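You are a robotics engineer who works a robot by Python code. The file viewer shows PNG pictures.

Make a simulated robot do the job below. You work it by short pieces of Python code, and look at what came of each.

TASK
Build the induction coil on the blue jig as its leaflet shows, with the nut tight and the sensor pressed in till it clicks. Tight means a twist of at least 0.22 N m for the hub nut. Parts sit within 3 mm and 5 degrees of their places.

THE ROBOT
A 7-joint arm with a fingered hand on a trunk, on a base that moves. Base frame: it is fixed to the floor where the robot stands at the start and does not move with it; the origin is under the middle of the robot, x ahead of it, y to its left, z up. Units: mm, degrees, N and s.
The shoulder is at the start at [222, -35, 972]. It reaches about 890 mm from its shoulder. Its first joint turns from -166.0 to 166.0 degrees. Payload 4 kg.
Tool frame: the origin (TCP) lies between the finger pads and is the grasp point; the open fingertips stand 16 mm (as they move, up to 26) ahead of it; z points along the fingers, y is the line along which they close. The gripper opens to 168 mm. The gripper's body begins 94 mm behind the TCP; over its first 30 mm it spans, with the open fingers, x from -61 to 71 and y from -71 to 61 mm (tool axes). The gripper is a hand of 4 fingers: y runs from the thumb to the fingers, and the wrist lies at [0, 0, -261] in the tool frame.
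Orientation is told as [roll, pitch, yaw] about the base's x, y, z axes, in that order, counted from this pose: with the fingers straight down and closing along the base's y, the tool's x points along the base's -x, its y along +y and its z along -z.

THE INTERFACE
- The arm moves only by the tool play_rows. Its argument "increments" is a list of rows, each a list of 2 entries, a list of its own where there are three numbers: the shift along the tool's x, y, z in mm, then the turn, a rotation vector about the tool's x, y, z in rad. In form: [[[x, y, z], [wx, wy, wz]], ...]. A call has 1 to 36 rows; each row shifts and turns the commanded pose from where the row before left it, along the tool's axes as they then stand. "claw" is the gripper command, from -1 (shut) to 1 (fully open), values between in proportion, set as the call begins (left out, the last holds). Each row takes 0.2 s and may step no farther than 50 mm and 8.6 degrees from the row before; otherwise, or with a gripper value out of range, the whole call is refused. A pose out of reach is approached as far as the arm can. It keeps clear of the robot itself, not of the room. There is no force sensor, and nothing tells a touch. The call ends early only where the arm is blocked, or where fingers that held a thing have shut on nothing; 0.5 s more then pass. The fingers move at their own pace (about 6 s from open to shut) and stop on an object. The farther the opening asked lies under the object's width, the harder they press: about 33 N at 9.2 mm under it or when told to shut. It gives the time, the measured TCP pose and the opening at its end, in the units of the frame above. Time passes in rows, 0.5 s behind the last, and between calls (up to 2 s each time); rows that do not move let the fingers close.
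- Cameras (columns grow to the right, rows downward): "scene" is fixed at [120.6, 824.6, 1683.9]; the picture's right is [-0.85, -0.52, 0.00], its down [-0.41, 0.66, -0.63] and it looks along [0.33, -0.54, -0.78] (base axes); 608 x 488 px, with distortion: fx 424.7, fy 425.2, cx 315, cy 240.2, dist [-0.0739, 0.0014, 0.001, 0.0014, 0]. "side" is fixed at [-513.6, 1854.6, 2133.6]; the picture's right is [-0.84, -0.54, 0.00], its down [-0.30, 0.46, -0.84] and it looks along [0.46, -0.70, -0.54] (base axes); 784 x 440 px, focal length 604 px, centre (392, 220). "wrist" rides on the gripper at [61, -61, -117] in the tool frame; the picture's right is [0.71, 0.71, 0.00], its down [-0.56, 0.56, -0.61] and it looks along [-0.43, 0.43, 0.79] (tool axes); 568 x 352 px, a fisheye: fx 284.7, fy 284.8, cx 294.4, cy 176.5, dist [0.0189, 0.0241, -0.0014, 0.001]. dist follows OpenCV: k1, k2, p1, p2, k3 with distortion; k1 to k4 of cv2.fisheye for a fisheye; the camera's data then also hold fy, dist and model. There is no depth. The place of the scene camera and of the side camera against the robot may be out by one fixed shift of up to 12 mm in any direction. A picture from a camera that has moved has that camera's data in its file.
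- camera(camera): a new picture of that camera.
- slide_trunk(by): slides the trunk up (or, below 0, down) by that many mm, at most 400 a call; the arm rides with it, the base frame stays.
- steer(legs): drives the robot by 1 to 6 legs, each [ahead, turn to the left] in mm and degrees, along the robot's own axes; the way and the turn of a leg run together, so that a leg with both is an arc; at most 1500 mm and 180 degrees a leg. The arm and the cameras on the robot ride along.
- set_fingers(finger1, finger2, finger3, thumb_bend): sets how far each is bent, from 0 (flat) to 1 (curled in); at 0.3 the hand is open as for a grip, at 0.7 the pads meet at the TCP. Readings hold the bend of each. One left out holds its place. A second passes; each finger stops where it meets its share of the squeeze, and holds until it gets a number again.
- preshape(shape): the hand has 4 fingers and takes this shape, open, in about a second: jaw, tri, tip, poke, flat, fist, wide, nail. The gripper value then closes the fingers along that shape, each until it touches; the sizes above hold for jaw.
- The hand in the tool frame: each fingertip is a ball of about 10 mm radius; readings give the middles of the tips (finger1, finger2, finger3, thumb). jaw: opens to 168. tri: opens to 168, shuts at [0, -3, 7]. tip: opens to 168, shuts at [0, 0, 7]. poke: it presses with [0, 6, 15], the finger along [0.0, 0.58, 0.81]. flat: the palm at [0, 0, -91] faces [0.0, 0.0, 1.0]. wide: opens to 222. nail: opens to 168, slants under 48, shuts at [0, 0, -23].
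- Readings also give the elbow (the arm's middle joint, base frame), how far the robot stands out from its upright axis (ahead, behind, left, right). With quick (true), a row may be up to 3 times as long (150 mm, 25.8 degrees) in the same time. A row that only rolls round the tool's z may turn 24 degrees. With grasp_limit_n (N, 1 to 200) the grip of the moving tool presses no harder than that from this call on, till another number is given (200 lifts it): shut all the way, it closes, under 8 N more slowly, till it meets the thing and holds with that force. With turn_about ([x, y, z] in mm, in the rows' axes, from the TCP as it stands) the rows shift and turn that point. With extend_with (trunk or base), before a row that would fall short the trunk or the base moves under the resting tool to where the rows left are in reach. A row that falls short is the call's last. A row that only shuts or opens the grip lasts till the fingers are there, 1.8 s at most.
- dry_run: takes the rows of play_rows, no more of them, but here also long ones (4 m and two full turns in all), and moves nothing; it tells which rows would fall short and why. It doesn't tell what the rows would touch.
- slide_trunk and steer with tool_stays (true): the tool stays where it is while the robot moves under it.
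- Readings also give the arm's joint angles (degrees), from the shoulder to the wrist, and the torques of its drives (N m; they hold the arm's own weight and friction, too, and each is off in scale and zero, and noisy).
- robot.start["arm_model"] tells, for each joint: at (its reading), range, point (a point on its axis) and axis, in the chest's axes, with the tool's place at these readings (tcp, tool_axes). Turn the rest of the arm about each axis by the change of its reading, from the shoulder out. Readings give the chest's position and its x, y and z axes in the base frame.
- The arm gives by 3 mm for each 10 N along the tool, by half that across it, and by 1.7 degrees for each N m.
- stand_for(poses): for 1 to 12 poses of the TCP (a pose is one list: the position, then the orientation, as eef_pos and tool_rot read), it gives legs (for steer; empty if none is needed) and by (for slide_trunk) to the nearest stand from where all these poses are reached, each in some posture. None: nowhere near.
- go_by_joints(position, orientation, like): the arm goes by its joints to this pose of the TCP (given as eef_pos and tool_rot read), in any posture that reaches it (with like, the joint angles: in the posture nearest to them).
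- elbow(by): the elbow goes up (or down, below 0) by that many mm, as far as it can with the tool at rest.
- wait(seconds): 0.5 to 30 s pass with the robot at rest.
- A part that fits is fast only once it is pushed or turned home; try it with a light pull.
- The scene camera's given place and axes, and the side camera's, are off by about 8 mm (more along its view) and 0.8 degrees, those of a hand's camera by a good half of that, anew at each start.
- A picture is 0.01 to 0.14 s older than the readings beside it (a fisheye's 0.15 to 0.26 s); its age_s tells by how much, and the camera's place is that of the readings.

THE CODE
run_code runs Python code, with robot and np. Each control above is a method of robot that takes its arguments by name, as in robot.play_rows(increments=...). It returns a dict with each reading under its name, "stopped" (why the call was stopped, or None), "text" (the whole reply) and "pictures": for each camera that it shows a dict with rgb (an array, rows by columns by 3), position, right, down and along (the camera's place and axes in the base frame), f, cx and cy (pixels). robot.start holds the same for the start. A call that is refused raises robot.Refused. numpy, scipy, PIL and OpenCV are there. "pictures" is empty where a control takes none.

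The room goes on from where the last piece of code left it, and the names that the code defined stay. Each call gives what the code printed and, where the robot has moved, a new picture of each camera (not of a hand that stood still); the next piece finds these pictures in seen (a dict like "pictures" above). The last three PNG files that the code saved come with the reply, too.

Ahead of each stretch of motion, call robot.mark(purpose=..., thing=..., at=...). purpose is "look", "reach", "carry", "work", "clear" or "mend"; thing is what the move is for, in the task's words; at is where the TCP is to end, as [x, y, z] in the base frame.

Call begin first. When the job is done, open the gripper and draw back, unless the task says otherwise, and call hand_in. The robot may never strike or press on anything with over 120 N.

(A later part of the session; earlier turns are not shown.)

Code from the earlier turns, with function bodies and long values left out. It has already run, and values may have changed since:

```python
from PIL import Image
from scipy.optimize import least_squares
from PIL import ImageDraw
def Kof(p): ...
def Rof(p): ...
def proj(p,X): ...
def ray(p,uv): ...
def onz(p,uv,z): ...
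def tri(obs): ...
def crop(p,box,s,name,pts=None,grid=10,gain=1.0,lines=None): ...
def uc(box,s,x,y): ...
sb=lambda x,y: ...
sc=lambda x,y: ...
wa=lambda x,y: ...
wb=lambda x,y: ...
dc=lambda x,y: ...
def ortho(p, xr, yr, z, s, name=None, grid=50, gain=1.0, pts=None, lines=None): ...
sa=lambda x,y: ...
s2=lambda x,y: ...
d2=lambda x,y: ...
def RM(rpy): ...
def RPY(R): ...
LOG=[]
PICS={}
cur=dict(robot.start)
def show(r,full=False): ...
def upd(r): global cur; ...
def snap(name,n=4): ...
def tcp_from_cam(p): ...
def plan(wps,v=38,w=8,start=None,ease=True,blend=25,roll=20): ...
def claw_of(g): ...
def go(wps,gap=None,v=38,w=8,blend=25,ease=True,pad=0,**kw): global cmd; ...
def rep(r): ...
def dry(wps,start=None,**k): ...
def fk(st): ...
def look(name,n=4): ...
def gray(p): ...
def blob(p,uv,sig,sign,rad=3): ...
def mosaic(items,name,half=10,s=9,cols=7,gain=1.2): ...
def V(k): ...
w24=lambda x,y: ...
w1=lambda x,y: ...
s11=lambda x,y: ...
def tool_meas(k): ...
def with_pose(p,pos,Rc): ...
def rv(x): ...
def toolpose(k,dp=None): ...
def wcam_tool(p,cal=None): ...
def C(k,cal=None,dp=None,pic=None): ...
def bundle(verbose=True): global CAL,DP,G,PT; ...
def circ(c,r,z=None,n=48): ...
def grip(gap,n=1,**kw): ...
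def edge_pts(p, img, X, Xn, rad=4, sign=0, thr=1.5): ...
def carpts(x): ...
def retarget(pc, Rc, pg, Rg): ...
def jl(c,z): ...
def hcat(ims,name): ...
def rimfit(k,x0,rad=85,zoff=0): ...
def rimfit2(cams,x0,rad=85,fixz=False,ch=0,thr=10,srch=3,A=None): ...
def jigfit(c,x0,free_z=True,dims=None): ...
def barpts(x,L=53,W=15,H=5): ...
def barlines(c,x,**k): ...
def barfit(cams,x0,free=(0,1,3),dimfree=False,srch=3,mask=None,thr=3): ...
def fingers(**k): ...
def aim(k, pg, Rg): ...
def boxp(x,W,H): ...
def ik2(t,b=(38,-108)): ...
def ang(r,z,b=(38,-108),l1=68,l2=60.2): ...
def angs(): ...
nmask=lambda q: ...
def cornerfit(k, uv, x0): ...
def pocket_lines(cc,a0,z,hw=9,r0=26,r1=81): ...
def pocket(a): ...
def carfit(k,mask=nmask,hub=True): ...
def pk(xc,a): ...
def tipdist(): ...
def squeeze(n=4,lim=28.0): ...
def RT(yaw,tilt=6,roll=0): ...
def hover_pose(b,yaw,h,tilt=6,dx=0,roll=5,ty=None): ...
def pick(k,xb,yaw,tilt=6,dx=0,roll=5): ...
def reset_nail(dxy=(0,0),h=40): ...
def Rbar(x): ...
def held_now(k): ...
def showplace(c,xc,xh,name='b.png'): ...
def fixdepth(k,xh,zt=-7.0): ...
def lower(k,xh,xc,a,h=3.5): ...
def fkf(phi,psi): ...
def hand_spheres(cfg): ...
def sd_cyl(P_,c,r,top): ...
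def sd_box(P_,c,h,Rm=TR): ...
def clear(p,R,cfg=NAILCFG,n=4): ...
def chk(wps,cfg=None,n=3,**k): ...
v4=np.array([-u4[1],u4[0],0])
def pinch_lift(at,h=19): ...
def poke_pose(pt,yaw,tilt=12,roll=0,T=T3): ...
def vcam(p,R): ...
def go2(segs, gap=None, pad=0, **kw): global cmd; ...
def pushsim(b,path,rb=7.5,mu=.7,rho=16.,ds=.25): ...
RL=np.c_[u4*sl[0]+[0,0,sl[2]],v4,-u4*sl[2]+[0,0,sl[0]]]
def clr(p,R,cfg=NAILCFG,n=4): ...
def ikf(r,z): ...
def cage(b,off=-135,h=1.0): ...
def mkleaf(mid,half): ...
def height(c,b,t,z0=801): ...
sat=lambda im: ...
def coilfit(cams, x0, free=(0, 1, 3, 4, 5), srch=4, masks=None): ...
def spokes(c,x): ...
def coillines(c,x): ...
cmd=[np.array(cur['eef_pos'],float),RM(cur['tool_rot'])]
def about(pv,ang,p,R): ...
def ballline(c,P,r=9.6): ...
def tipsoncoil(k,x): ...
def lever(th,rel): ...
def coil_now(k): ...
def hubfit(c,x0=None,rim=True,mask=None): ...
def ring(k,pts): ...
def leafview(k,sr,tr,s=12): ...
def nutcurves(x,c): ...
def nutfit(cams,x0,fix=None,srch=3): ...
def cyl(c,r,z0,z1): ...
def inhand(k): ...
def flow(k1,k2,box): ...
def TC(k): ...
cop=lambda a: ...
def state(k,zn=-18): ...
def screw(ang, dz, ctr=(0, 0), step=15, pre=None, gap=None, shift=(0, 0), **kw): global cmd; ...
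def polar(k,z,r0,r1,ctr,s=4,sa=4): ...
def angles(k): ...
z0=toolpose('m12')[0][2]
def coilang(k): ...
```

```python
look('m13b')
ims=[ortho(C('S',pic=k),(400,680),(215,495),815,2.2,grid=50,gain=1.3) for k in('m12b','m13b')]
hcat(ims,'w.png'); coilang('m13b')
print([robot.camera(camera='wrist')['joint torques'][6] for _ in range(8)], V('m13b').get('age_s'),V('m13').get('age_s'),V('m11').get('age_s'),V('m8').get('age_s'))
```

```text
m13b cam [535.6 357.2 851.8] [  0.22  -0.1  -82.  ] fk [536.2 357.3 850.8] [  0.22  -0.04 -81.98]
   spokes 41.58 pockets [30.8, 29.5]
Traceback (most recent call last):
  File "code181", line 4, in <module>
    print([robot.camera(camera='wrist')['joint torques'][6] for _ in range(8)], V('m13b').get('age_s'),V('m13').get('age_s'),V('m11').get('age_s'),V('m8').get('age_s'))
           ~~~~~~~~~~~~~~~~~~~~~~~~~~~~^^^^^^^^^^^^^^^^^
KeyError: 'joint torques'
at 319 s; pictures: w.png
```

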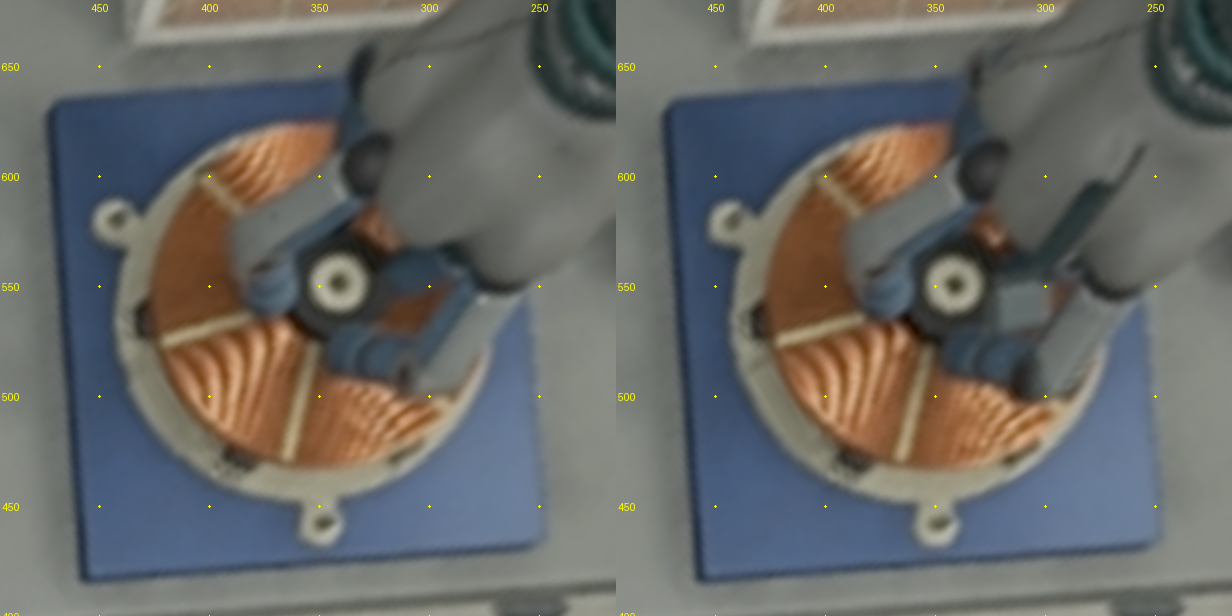

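```python
robot.mark(purpose='mend',thing='coil',at=[536.5,357.3,850])
go([(cmd[0]+[0,0,1.5],None),(cmd[0]+[0,-.3,7],None)],gap=110,v=4)
screw(-184,0,step=23.5)
go([(np.r_[cmd[0][:2],847.0],None)],v=5,pad=1)
look('m14'); coilang('m14')
screw(11.4,0,step=4)
look('m15'); coilang('m15'); hcat([crop(V(k),(230,90,370,220),5,None,grid=10,gain=1.6) for k in('m14','m15')],'w.png')
```

```text
t 320.1 cmd [536.5 357.2 858.6] [  0.   0. -82.] | eef [538.  356.8 859.2] [  0.2  -0.1 -82. ] | 
   gap 100.5 bend [0.47 0.47 0.46 0.45] tips [[58.6, 0.3, 7.5], [-0.3, 59.3, 7.6], [-59.4, 0.2, 7.6], [-0.5, -60.6, 5.4]] 
   q [-73.2, 70.2, 10.3, 126.5, 0.2, 43.0, 10.8] tau [0.55, 0.23, -11.37, -7.39, -0.12, 0.07, -0.13] chest z 1051.7 STOP None
t 322.4 cmd [536.5 357.2 858.6] [  0.   0. 102.] | eef [535.5 356.2 857.6] [  0.   -0.1 102.4] | 
   gap 108.6 bend [0.44 0.44 0.44 0.44] tips [[64.1, 0.2, 7.2], [0.6, 63.6, 6.5], [-64.3, 0.0, 6.8], [-0.4, -63.6, 6.5]] 
   q [-59.6, 52.9, 4.0, 134.7, -0.1, 41.2, -169.7] tau [0.46, 0.52, -9.29, -7.28, 0.01, -0.05, -0.04] chest z 1051.1 STOP None
t 323.7 cmd [536.5 357.2 847. ] [  0.   0. 102.] | eef [537.2 358.1 851.2] [  0.   0. 102.] | 
   gap 108.2 bend [0.44 0.44 0.44 0.44] tips [[63.5, 0.5, 6.2], [0.6, 63.6, 6.5], [-64.3, 0.0, 6.8], [-0.4, -63.6, 6.5]] 
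   q [-59.3, 52.7, 5.6, 134.9, -0.2, 39.6, -169.4] tau [0.57, 0.44, -6.94, -4.77, -0.03, -0.46, -0.11] chest z 1051.2 STOP None
   m14 cam [537.9 356.3 850.7] [  0.09  -0.07 101.95] fk [537.6 357.2 850.2] [  0.1   -0.14 102.02]
   spokes 46.0 pockets [35.5]
t 325.0 cmd [536.5 357.2 847. ] [ 0.   0.  90.6] | eef [536.4 356.7 850.9] [-0.2  0.1 90.7] | 
   gap 89.9 bend [0.49 0.5  0.49 0.48] tips [[53.8, -0.3, 5.8], [0.7, 52.0, 6.0], [-53.1, -0.3, 6.2], [-0.3, -55.6, 5.9]] 
   q [-60.3, 53.8, 5.7, 134.7, 0.1, 39.5, -158.4] tau [0.24, 0.15, -5.85, -4.61, 0.04, -0.49, -0.04] chest z 1051.1 STOP None
   m15 cam [537.6 358.  850.6] [-0.11  0.07 90.75] fk [537.1 357.5 850.4] [-0.16  0.01 90.73]
   spokes 37.15 pockets [35.2, 35.4]
at 325 s; pictures: scene, wrist, side, w.png
```

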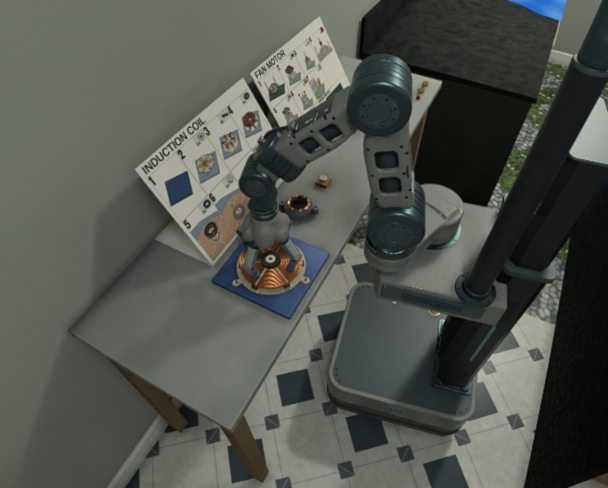

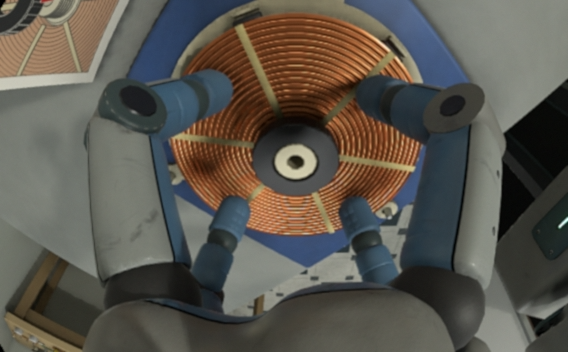

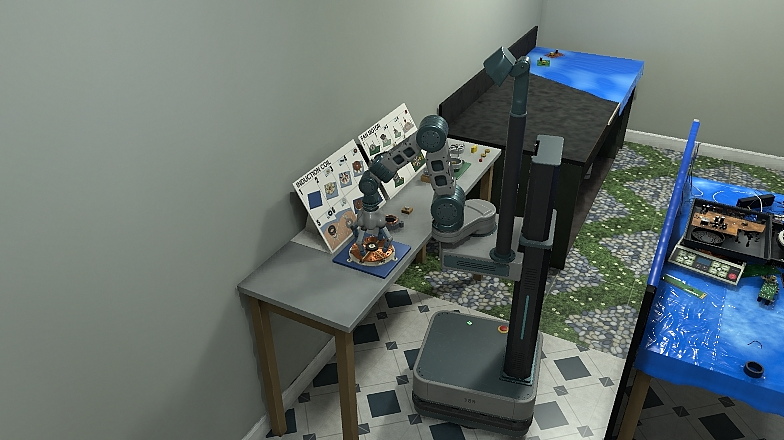

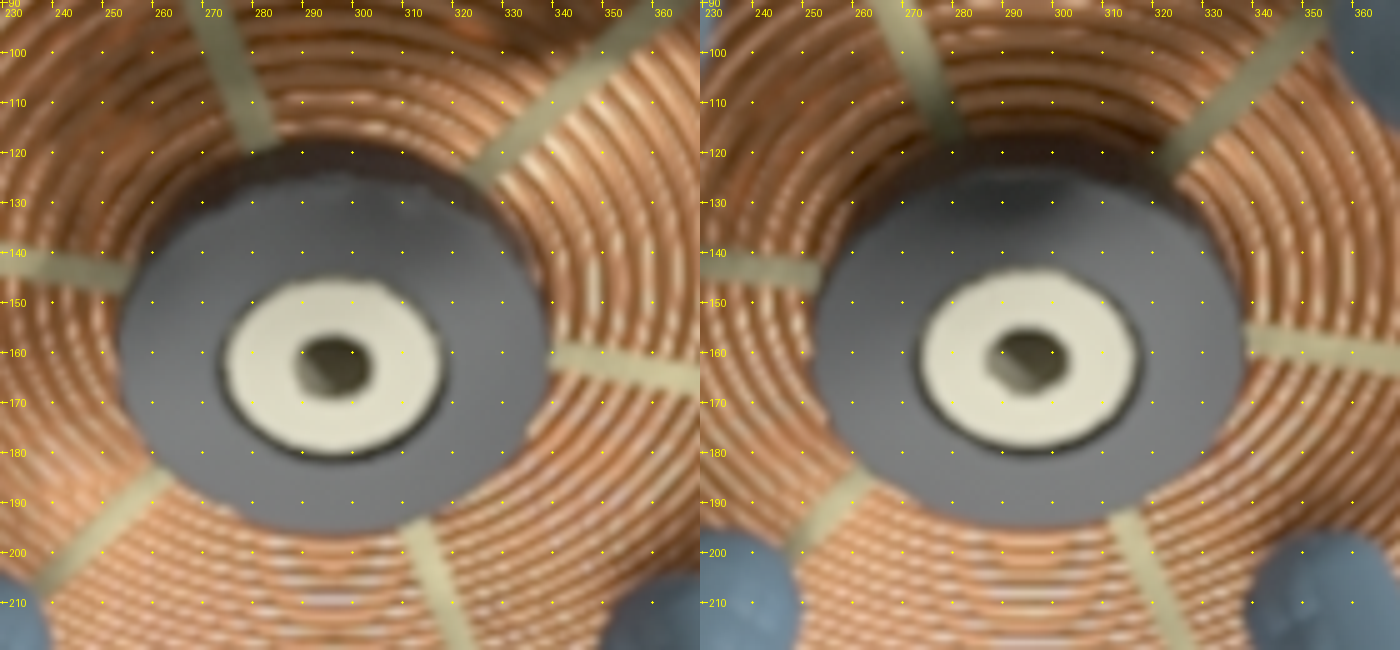

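```python
robot.mark(purpose='work',thing='hub nut',at=[536.5,357.3,851.5])
go2([([([536.5,357.3,854.5],None)],dict(v=5,ease=False)),([([536.5,357.3,854.5],None)],dict()),([([536.5,357.3,853.3],[0,0,101])],dict(w=6,ease=False))],gap=57,pad=1)
state('m16',zn=-17.5); coilang('m16')
def nuttop(k):
    # height of the nut's top over the hub's top, from the far arcs of nut and hub
    c=TC(k); p,R=toolpose(k); z=843.2-p[2]
    b=rimfit2([c],[0.3,0.5,z],4.5,fixz=True,ch=1,thr=3,A=np.arange(0,360,10.))[0]
    A=np.radians(np.r_[np.arange(-55,-15,3.),np.arange(25,66,3.),np.arange(105,146,3.)]); pts=lambda x,A:np.c_[b[0]+x[0]*np.cos(A),b[1]+x[0]*np.sin(A),0*A+z+x[1]]
    x=np.array([23.5,0.]); im=cop(np.asarray(c['rgb'],float))
    for it in range(3):
        e,n,ok=edge_pts(c,im,pts(x,A),pts(x,A+.01),rad=4,thr=8)
        x=least_squares(lambda x:((proj(c,pts(x,A))-e)*n).sum(1)[ok],x,loss='cauchy',f_scale=.4).x
    print('  ',k,'hub',b,'nut R, dz',x.round(2),ok.sum()); return x
for k in('m6','m7','m8','m9','m10','m11','m12','m13','m14','m15','m16'): nuttop(k)
```

```text
t 327.0 cmd [536.5 357.3 853.3] [  0.   0. 101.] | eef [536.7 357.4 852.6] [ -0.1   0.  100.9] | 
   gap 56.6 bend [0.57 0.57 0.57 0.57] tips [[36.9, 0.4, 6.7], [0.5, 36.9, 5.9], [-36.9, 0.1, 5.9], [0.2, -37.9, 6.3]] 
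   q [-61.8, 55.9, 5.8, 133.9, 0.1, 40.3, -169.1] tau [0.07, 0.2, -10.01, -7.12, 0.02, -0.14, -0.05] chest z 1053.0 STOP None
   m16 cam [536.6 356.1 853.9] [ -0.12   0.19 100.9 ] fk [535.9 356.8 854.4] [ -0.01   0.08 100.83]
   pred [ -0.35  -0.97 -20.34] coil [  0.79  -0.15 -20.46] bore [  1.5    0.89 -10.64] nut [ -0.48  -0.98 -17.5   11.03  24.93  11.16]
   spokes 37.22 pockets [35.9, 35.4]
   m6 hub [  0.21   2.33 -15.86] nut R, dz [25.14  3.64] 40
   m7 hub [  0.55   1.93 -15.55] nut R, dz [24.28  3.61] 40
   m8 hub [  0.21   2.44 -13.6 ] nut R, dz [24.    4.56] 41
   m9 hub [  0.65   0.18 -10.22] nut R, dz [23.36  6.98] 40
   m10 hub [  0.14   0.92 -10.19] nut R, dz [24.31  3.49] 41
   m11 hub [ 0.19  1.07 -8.27] nut R, dz [24.1   0.85] 41
   m12 hub [-0.18  0.28 -8.26] nut R, dz [23.72  4.17] 40
   m13 hub [ 0.27  0.33 -7.9 ] nut R, dz [25.08 -1.82] 42
   m14 hub [ 0.95  1.89 -7.35] nut R, dz [23.47  0.98] 39
   m15 hub [ 0.74  0.93 -7.37] nut R, dz [23.54  0.66] 41
   m16 hub [  1.49   0.9  -10.64] nut R, dz [26.02 -1.65] 40
at 327 s; pictures: scene, wrist, side
```

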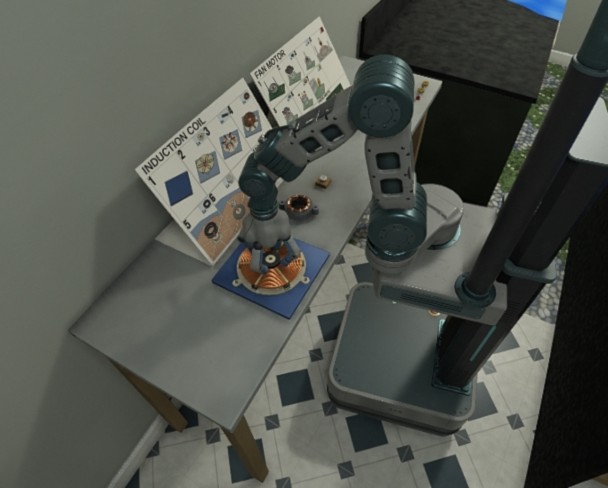

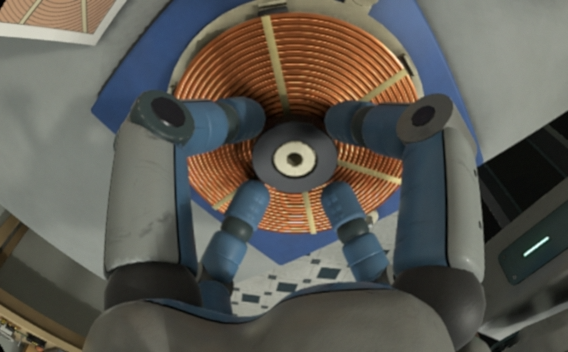

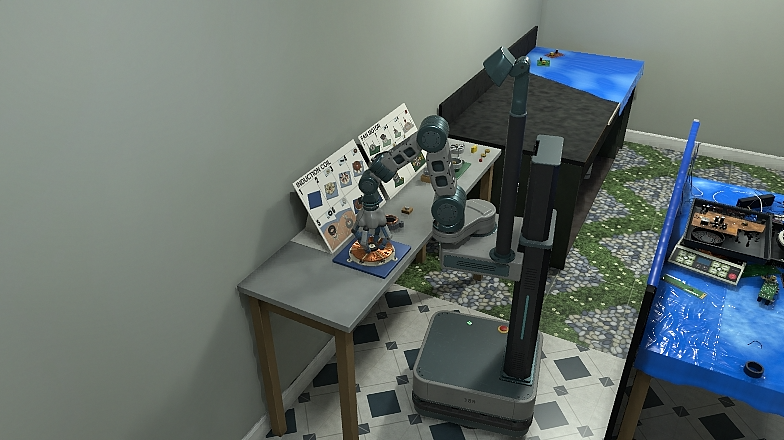

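```python
grip(0,1); look('m17')
screw(45,0.3,step=12)
state('m18',zn=-17.5); coilang('m18')
hcat([crop(V(k),(230,90,370,220),5,None,grid=10,gain=1.6) for k in('m17','m18')],'w.png')
```

```text
t 328.3 cmd [536.5 357.3 853.3] [  0.   0. 101.] | eef [537.1 357.6 852.7] [ -0.1   0.  100.9] | 
   gap 42.7 bend [0.61 0.6  0.6  0.6 ] tips [[28.5, 0.0, 5.3], [0.4, 29.7, 6.1], [-29.1, -0.7, 6.0], [-0.3, -29.7, 5.1]] 
   q [-61.8, 55.9, 5.8, 133.8, 0.1, 40.3, -169.1] tau [0.39, 0.04, -9.87, -7.04, -0.28, 0.2, -0.1] chest z 1053.0 STOP None
   m17 cam [537.  356.3 854.1] [ -0.13   0.19 100.89] fk [536.6 357.2 854.8] [ -0.11   0.06 100.82]
t 329.7 cmd [536.5 357.3 853. ] [ 0.  0. 56.] | eef [536.4 357.3 852.5] [ 0.2  0.1 55.7] | 
   gap 42.7 bend [0.61 0.6  0.6  0.6 ] tips [[28.5, 0.0, 5.3], [0.4, 29.7, 6.1], [-29.1, -0.7, 6.0], [-0.3, -29.7, 5.1]] 
   q [-64.5, 59.4, 7.1, 132.2, 0.0, 40.9, -124.8] tau [-1.36, -0.17, -10.76, -7.16, -0.79, -0.31, -0.04] chest z 1053.0 STOP None
   m18 cam [536.7 357.2 854.1] [ 0.05  0.14 55.78] fk [535.1 357.3 854.5] [ 0.12  0.16 55.79]
   pred [  0.29  -1.63 -20.4 ] coil [  1.23  -0.22 -20.38] bore [  1.37   1.65 -10.7 ] nut [  0.18   0.25 -17.5    9.64  23.35  11.25]
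   spokes 34.16 pockets [31.6]
at 330 s; pictures: scene, wrist, side, w.png
```

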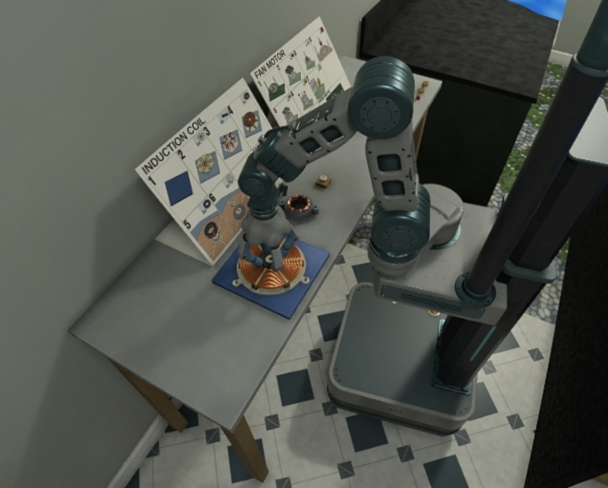

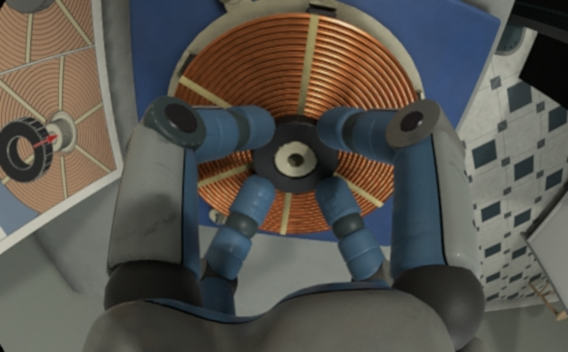

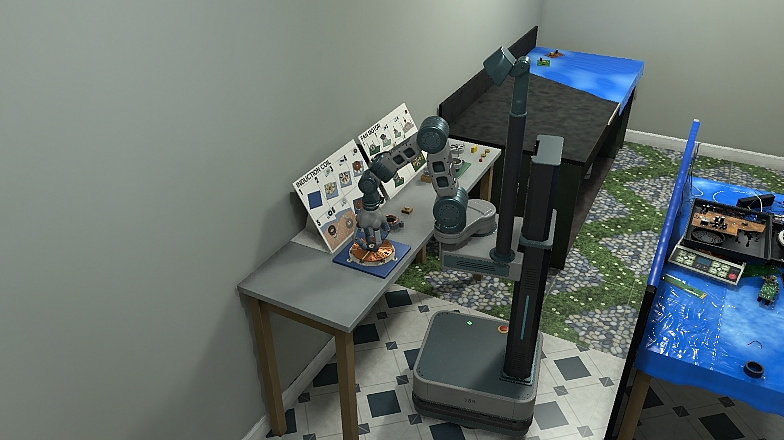

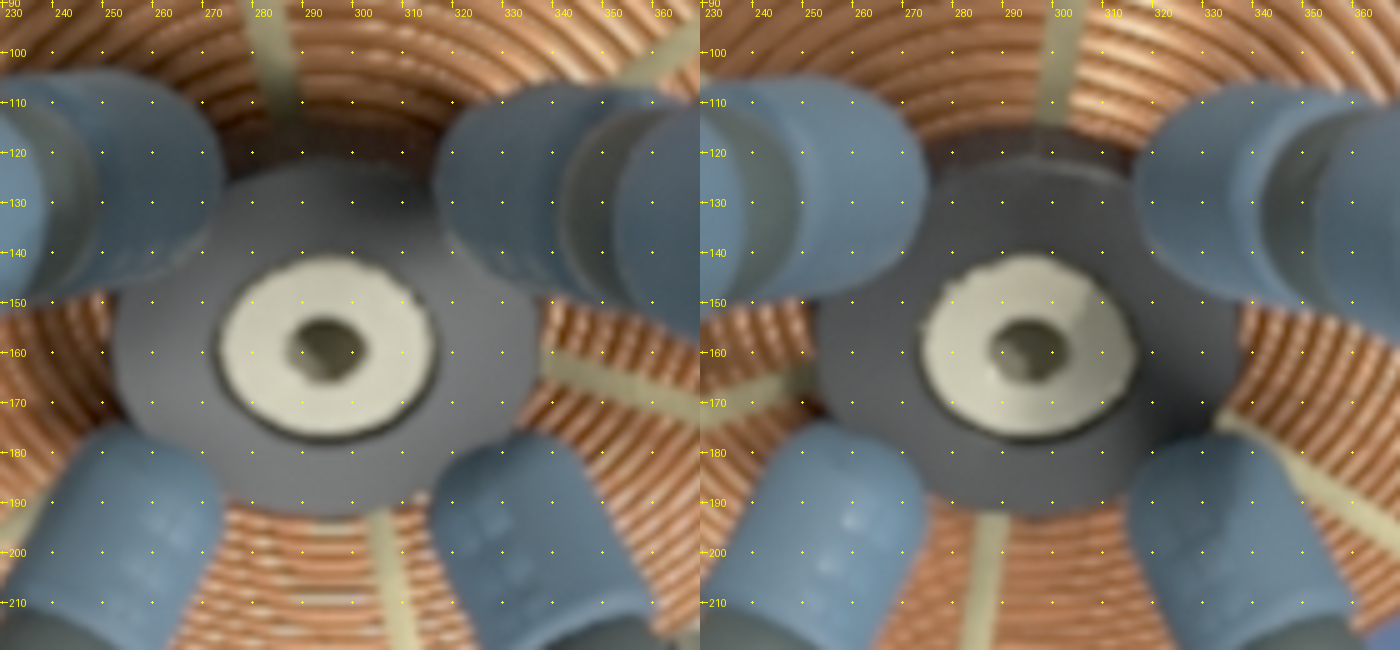

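```python
for i,a in enumerate((100,70,70)):
    r=screw(a,a/360*2,step=15); k=f'm{19+i}'; state(k,zn=-17.5); sp,pk=coilang(k)
    if r['stopped'] or r['joint torques'][6]>0.04 or abs(sp-np.mean(pk))>4: break
hcat([crop(V(k_),(230,90,370,220),5,None,grid=10,gain=1.6) for k_ in('m18',k)],'w.png')
```

```text
t 331.6 cmd [536.5 357.3 852.4] [  0.   0. -44.] | eef [535.3 356.6 853.9] [ -0.2   0.2 -44.1] | 
   gap 42.7 bend [0.61 0.6  0.6  0.6 ] tips [[28.5, 0.0, 5.3], [0.4, 29.7, 6.1], [-29.1, -0.7, 6.0], [-0.3, -29.7, 5.1]] 
   q [-71.9, 68.7, 10.7, 127.4, -0.2, 42.2, -26.8] tau [1.43, 0.87, -12.36, -8.27, 0.19, -0.82, -0.06] chest z 1052.9 STOP None
   m19 cam [534.2 357.  853.9] [ -0.3    0.27 -44.11] fk [534.8 358.4 854.2] [ -0.19   0.25 -43.96]
   pred [  2.56   1.12 -20.54] coil [  2.05   0.85 -20.45] bore [  1.84   1.48 -10.84] nut [  1.22   0.93 -17.5    8.12  25.38  11.46]
   spokes 33.99 pockets [30.6, 30.1]
t 333.3 cmd [536.5 357.3 852.1] [   0.    0. -114.] | eef [536.3 358.  852.4] [   0.1    0.  -114.4] | 
   gap 42.7 bend [0.61 0.61 0.6  0.6 ] tips [[28.5, 0.0, 5.3], [0.4, 29.7, 6.1], [-29.1, -0.7, 6.0], [-0.3, -29.7, 5.1]] 
   q [-74.1, 71.1, 11.7, 126.1, 0.1, 42.2, 43.1] tau [1.55, 1.41, -11.81, -7.93, 0.51, -0.44, -0.03] chest z 1052.9 STOP None
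   m20 cam [535.3 357.9 852.2] [   0.05   -0.06 -114.21] fk [535.8 358.4 853.8] [   0.07   -0.06 -114.28]
   pred [  0.79   1.98 -19.54] coil [  1.6    1.94 -20.97] bore [ 1.44  1.3  -9.84] nut [ -0.76  -0.97 -17.5   12.39  22.77  11.14]
   spokes 36.84 pockets [33.6, 32.2]
t 334.8 cmd [536.5 357.3 851.7] [  0.   0. 176.] | eef [536.  358.8 852.4] [  0.1  -0.1 177. ] | 
   gap 42.9 bend [0.61 0.6  0.6  0.6 ] tips [[28.5, 0.0, 5.3], [0.4, 29.7, 6.1], [-29.1, -0.7, 6.0], [-0.3, -29.7, 5.1]] 
   q [-77.8, 75.5, 13.6, 123.2, 0.1, 43.3, 111.2] tau [1.09, 0.61, -12.02, -7.09, 0.04, -0.06, 0.69] chest z 1050.0 STOP None
   m21 cam [536.9 357.1 851.8] [  0.04  -0.18 177.06] fk [537.7 357.9 851.6] [  0.1   -0.06 176.91]
   pred [ -0.33   1.3  -18.39] coil [  0.15   2.2  -19.79] bore [ 1.29  1.09 -8.69] nut [  0.99   0.82 -17.5    9.64  24.13  11.29]
   spokes 33.3 pockets [30.2]
at 335 s; pictures: scene, wrist, side, w.png
```

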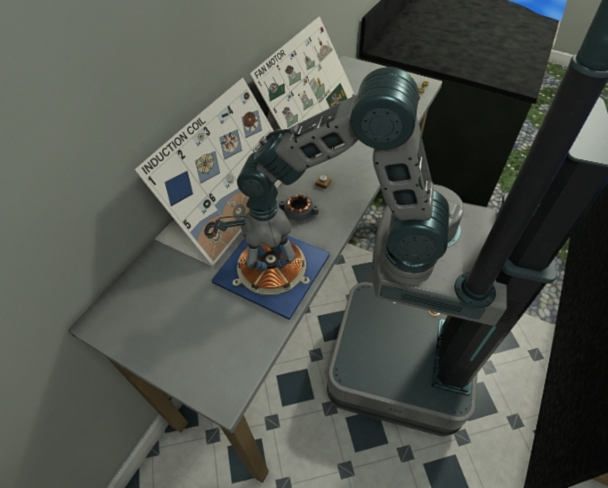

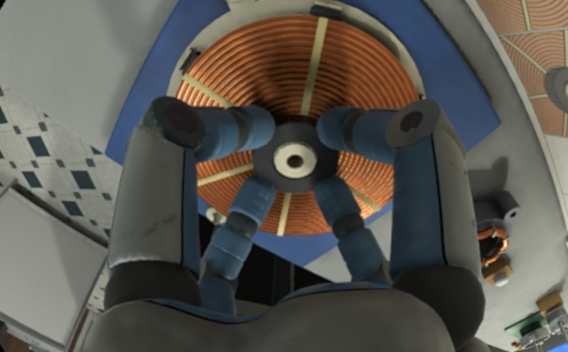

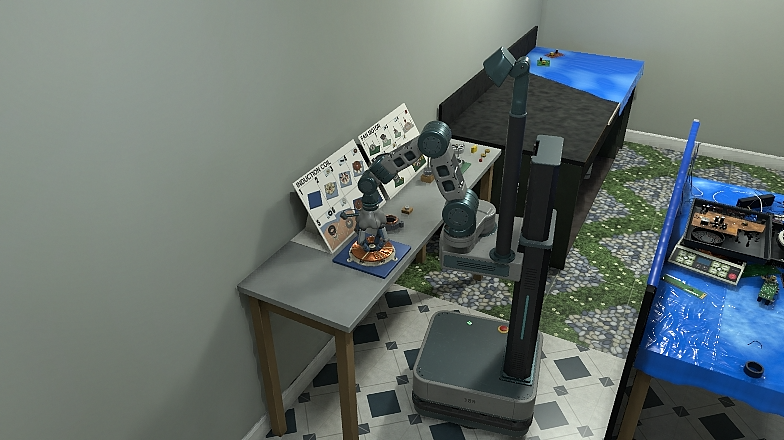

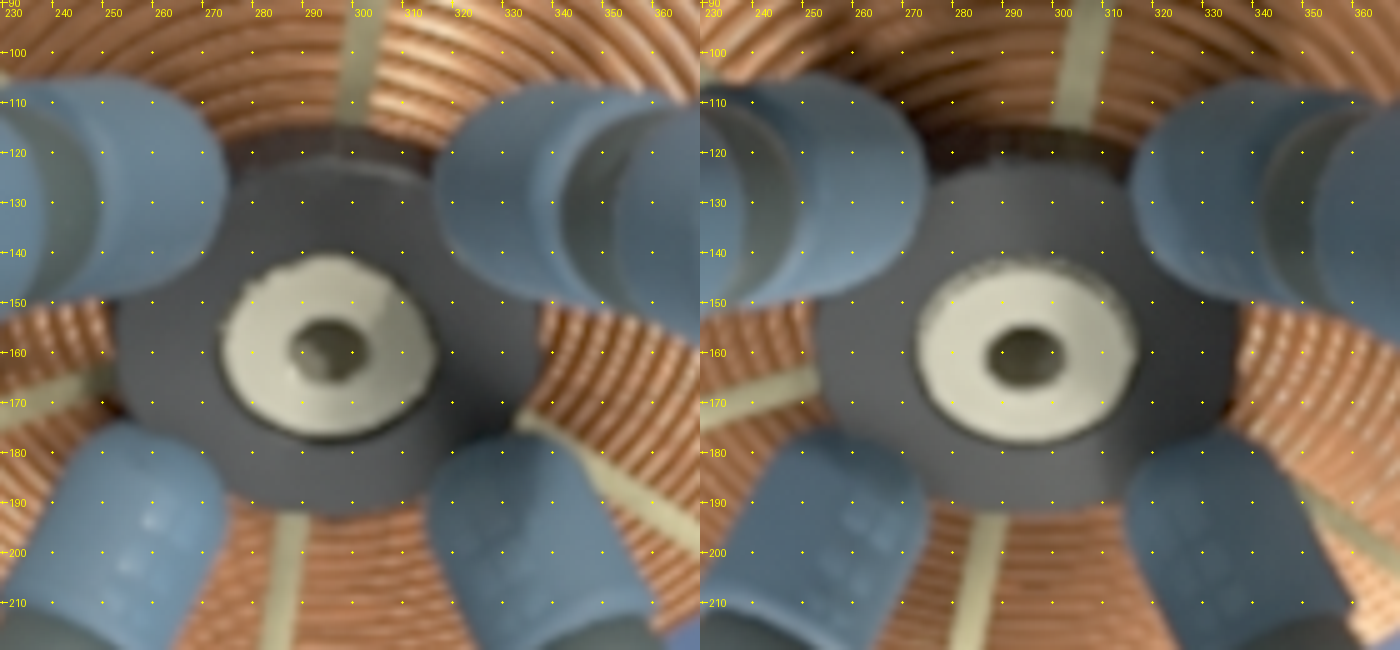

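```python
look('m21b')
ims=[ortho(C('S',pic=k),(400,680),(215,495),815,2.2,grid=50,gain=1.3) for k in('m0','m21b')]
hcat(ims,'w.png')
S0=np.array([585.3,25.8,820.]); good=[]
for k in PICS:
    try:
        c=C(k); uv=proj(c,S0[None])[0]; d=np.linalg.norm(np.array(c['position'])-S0)
        al=np.dot((S0-np.array(c['position']))/d,c['along'])
        if al>0.3 and 10<uv[0]<558 and 10<uv[1]<342 and d<300: good.append((round(d),k,uv.round(0).tolist()))
    except Exception as e: pass
good.sort(); print(good)
ims=[]
for d,k,uv in good[:18]:
    h=int(9000/d); im=crop(C(k),(int(uv[0]-h),int(uv[1]-h),int(uv[0]+h),int(uv[1]+h)),120/h,None,grid=0,gain=1.2); ImageDraw.Draw(im).text((3,3),k,fill=(255,255,0)); ims.append(im)
M=Image.new('RGB',(240*6,240*3))
for i,im in enumerate(ims): M.paste(im,(240*(i%6),240*(i//6)))
M.save('s.png')
```

```text
m21b cam [536.9 357.1 851.8] [  0.04  -0.18 177.06] fk [537.7 357.9 851.6] [  0.1   -0.06 176.91]
[(109, 'c2', [237.0, 52.0]), (110, 'c1', [236.0, 42.0]), (183, 'n8', [360.0, 286.0]), (185, 'n3', [363.0, 292.0]), (185, 'n4', [363.0, 292.0]), (185, 'n5', [363.0, 292.0]), (185, 'n6', [362.0, 292.0]), (195, 'n7', [357.0, 270.0]), (196, 'n9', [354.0, 263.0]), (203, 'b18', [356.0, 253.0]), (203, 'b19', [356.0, 252.0]), (205, 'b14', [362.0, 252.0]), (206, 'b16', [361.0, 248.0]), (207, 'b15', [363.0, 251.0]), (208, 'b10', [368.0, 253.0]), (208, 'b11', [368.0, 252.0]), (208, 'b5', [367.0, 256.0]), (208, 'b6', [367.0, 254.0]), (208, 'b7', [367.0, 254.0]), (208, 'b8', [368.0, 253.0]), (209, 'b9', [366.0, 251.0]), (210, 'f3', [354.0, 236.0]), (211, 'b17', [360.0, 241.0]), (211, 'b20', [354.0, 237.0]), (211, 'f1', [354.0, 237.0]), (211, 'f2', [354.0, 237.0]), (213, 'b4', [364.0, 241.0]), (215, 'n2', [349.0, 232.0]), (216, 'b12', [372.0, 253.0]), (218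, 'n1', [350.0, 222.0]), (220, 'k2', [533.0, 185.0]), (222, 'b13', [377.0, 254.0]), (222, 'f5', [337.0, 195.0]), (228, 'k3', [521.0, 170.0]), (229, 'k1', [513.0, 165.0]), (232, 'f4', [344.0, 205.0]), (233, 'b1', [354.0, 215.0]), (233, 'b2', [354.0, 215.0]), (233, 'b3', [354.0, 215.0]), (254, 'k9', [406.0, 198.0]), (270, 'k7', [494.0, 274.0]), (283, 'k6', [481.0, 263.0]), (284, 'k4', [478.0, 266.0]), (286, 'k8', [473.0, 223.0]), (288, 'k5', [478.0, 273.0])]
at 335 s; pictures: w.png, s.png
```

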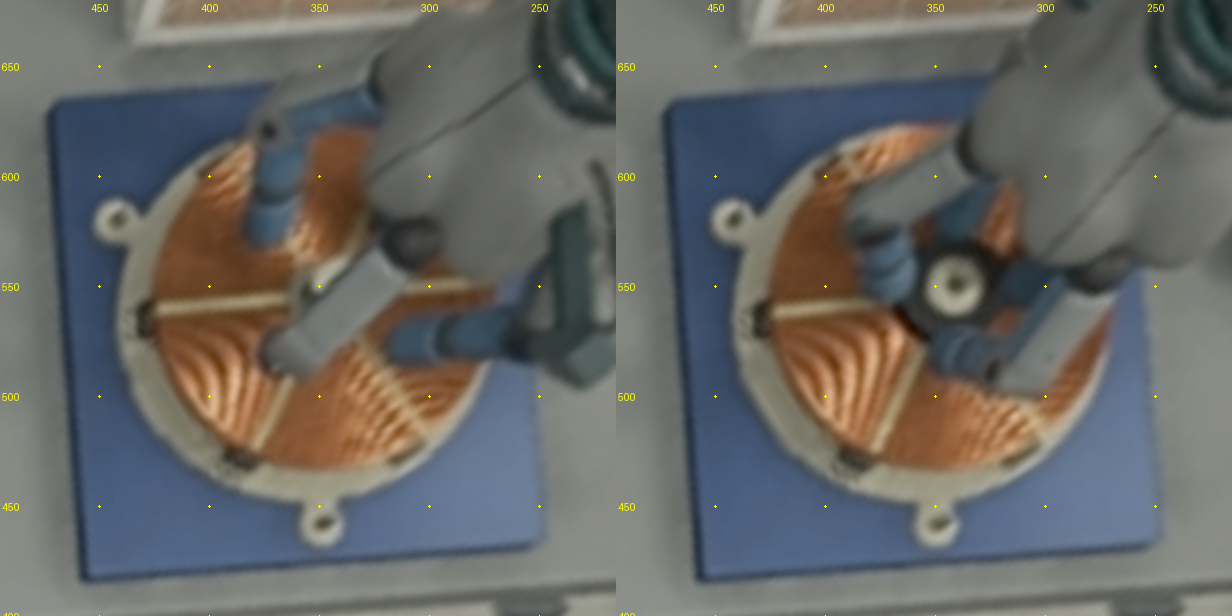

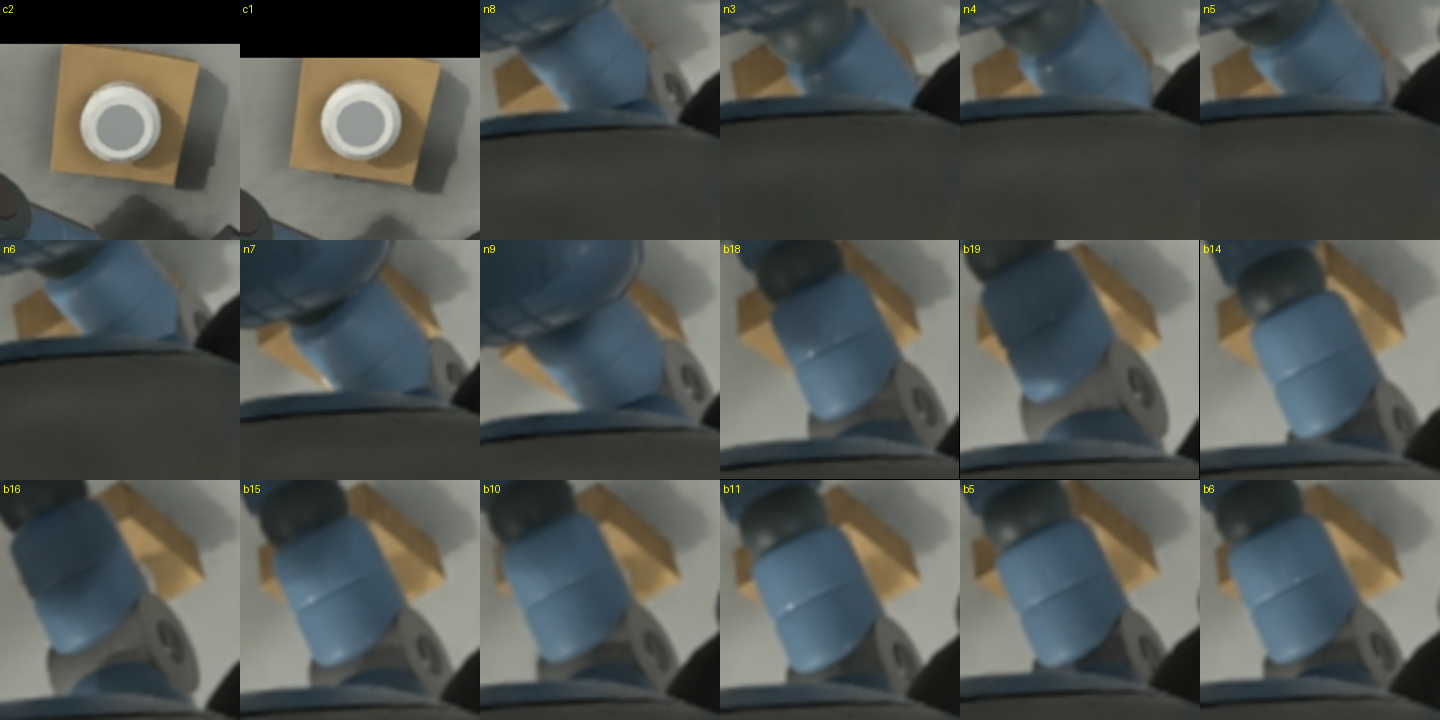

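```python
ims=[]
for d,k,uv in good:
    if k in('k1','k2','k3','k9','f5','f4','k7','k8','b13','k6'):
        h=int(9000/d); im=crop(C(k),(int(uv[0]-h),int(uv[1]-h),int(uv[0]+h),int(uv[1]+h)),150/h,None,grid=0,gain=1.2).rotate(180); ImageDraw.Draw(im).text((3,3),k,fill=(255,255,0)); ims.append(im)
M=Image.new('RGB',(300*5,300*2))
for i,im in enumerate(ims): M.paste(im,(300*(i%5),300*(i//5)))
M.save('s.png')
O=np.array([666.5,429,801.]); Pm=O-160*v4+100*RL[:,0]; g2=[]
for k in PICS:
    try:
        c=C(k); uv=proj(c,Pm[None])[0]; d=np.linalg.norm(np.array(c['position'])-Pm); al=np.dot((Pm-np.array(c['position']))/d,c['along'])
        if al>0.3 and 10<uv[0]<558 and 10<uv[1]<342:
            im=np.asarray(leafview(k,(105,215),(0,150),1)).astype(float); 
            g2.append((round(((im.sum(2)>330)&(im[...,0]>im[...,2]+8)).mean(),2),round(d),k))
    except Exception as e: pass
g2.sort(key=lambda g:-g[0]/g[1]); print(g2[:12])
hcat([leafview(g[2],(105,215),(0,150),3.5) for g in g2[:4]],'lf.png')
```

```text
[(np.float64(0.55), 270, 'p9'), (np.float64(0.46), 270, 'p10'), (np.float64(0.72), 449, 'p1'), (np.float64(0.72), 463, 'p3'), (np.float64(0.68), 444, 'p4'), (np.float64(0.66), 443, 'p5'), (np.float64(0.69), 472, 'k9'), (np.float64(0.26), 347, 'p2'), (np.float64(0.21), 291, 'n13'), (np.float64(0.2), 290, 'c5'), (np.float64(0.39), 678, 'p0'), (np.float64(0.36), 698, 'g4')]
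at 335 s; pictures: s.png, lf.png
```

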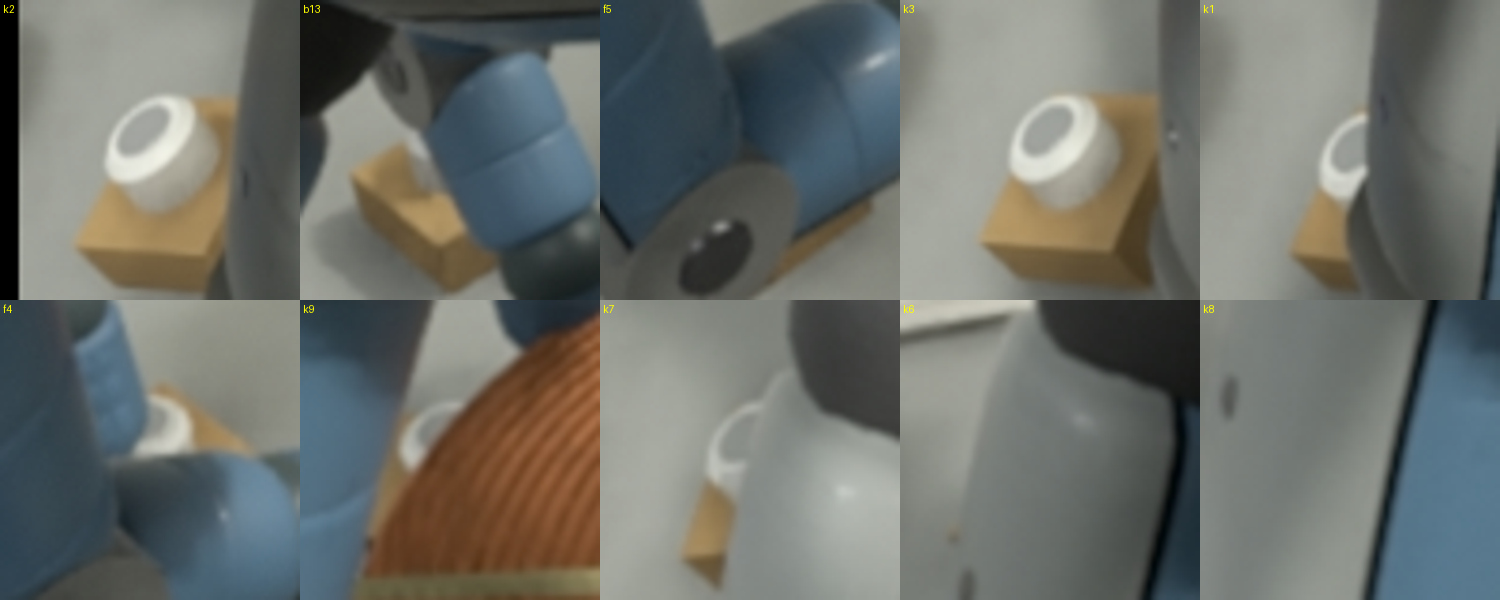

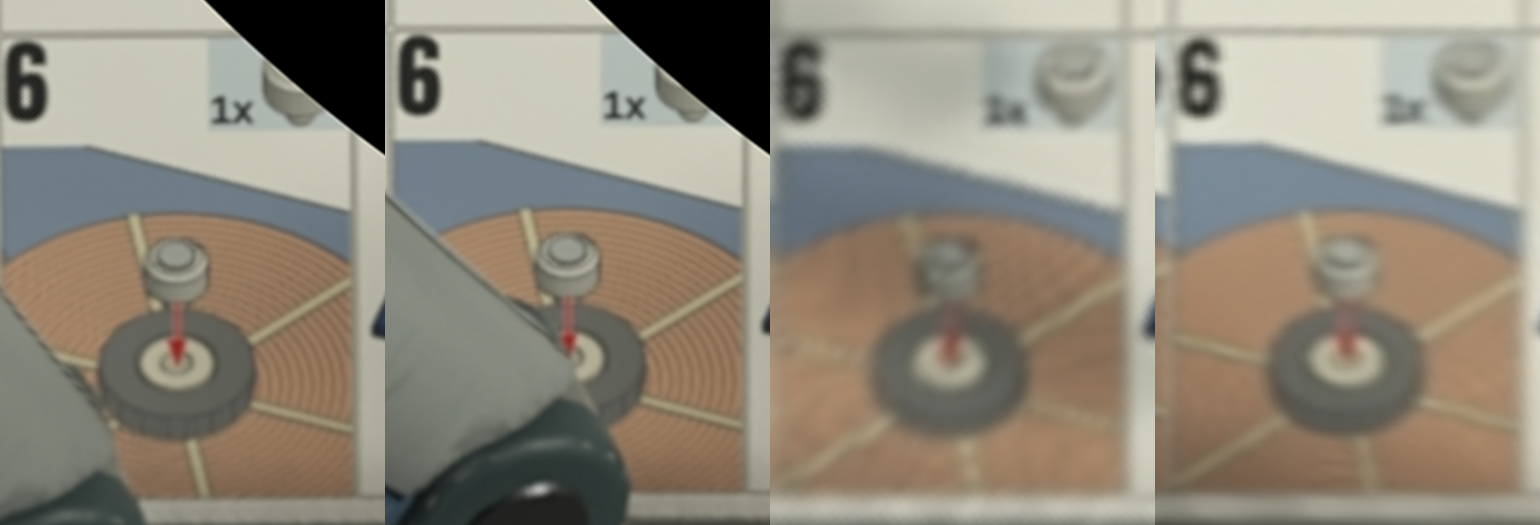

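```python
ims=[]
for k,h in(('c2',62),('k3',32),('k2',32)):
    c=C(k); uv=proj(c,S0[None])[0]; ims.append(crop(c,(int(uv[0]-h),int(uv[1]-h),int(uv[0]+h),int(uv[1]+h)),270/h,None,grid=10,gain=.9))
hcat(ims,'s.png')
for k in('c1','c2','k2','k3'): print(k,C(k)['position'].round(1))
```

```text
c1 [562.9  24.  927.3]
c2 [559.6  23.3 926.4]
k2 [ 502.  -141.2  936.1]
k3 [ 502.  -141.2  951.5]
at 335 s; pictures: s.png
```

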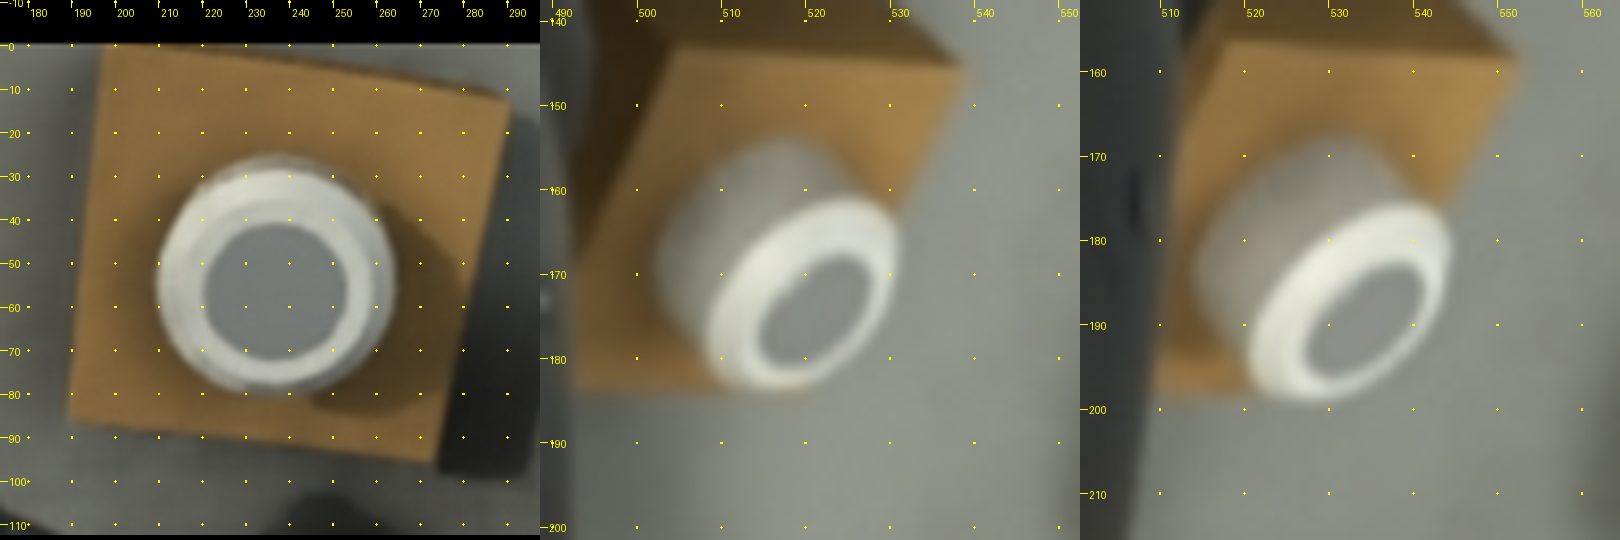

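```python
c2,k2,k3=C('c2'),C('k2'),C('k3')
T,e=tri([(c2,(236.8,56.5)),(k3,(521,174.3)),(k2,(534.1,189.5))]); print(T,e)
B1,e=tri([(c2,(197.3,-0.5)),(k3,(504.5,143.2)),(k2,(517.8,156.6))]); print(B1,e)
B2,e=tri([(c2,(189.3,85.7)),(k3,(539,145.4)),(k2,(552.7,158.7))]); print(B2,e)
zb=(B1[2]+B2[2])/2; BB=np.array([onz(c2,uv,zb) for uv in[(197.3,-0.5),(189.3,85.7),(273.5,95.7),(290.8,12.8)]]); print(BB.round(1),BB.mean(0),[round(np.degrees(np.arctan2(*(BB[(i+1)%4]-BB[i])[1::-1])),1) for i in range(4)],[np.linalg.norm(BB[(i+1)%4]-BB[i]).round(1) for i in range(4)])
print('disc',np.linalg.norm(onz(c2,(220,56.5),T[2])-onz(c2,(253.5,56.5),T[2])),'cap',np.linalg.norm(onz(c2,(209.6,55),T[2]-2)-onz(c2,(264.3,55),T[2]-2)))
ims=[]
for k,h in(('c2',62),('k3',32),('k2',32)):
    c=C(k); uv=proj(c,S0[None])[0]; L=[proj(c,circ(T,6)),proj(c,circ(T,10,T[2]-2.3)),proj(c,circ(T,10,zb)),proj(c,BB[[0,1,2,3,0]])]
    ims.append(crop(c,(int(uv[0]-h),int(uv[1]-h),int(uv[0]+h),int(uv[1]+h)),270/h,None,grid=0,gain=.9,lines=L))
hcat(ims,'s.png'); ST=T.copy()
```

```text
[587.20104521  25.99232511 822.12779777] [[-1.0, 1.4], [1.0, -0.0], [-0.5, -0.7]]
[570.63070058   6.4149433  811.03173983] [[-1.0, 1.5], [0.8, -0.4], [-0.3, -0.5]]
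[569.87213448  14.85350374 834.65241226] [[22.1, -77.0], [-5.3, 18.1], [-5.2, 20.5]]
[[568.9   8.4 822.8]
 [600.9  10.8 822.8]
 [598.7  43.4 822.8]
 [566.3  40.6 822.8]] [583.70245755  25.79544624 822.84207605] [np.float64(4.3), np.float64(94.0), np.float64(-175.1), np.float64(-85.3)] [np.float64(32.1), np.float64(32.7), np.float64(32.5), np.float64(32.4)]
disc 12.22753542297683 cap 20.331281340646974
at 335 s; pictures: s.png
```

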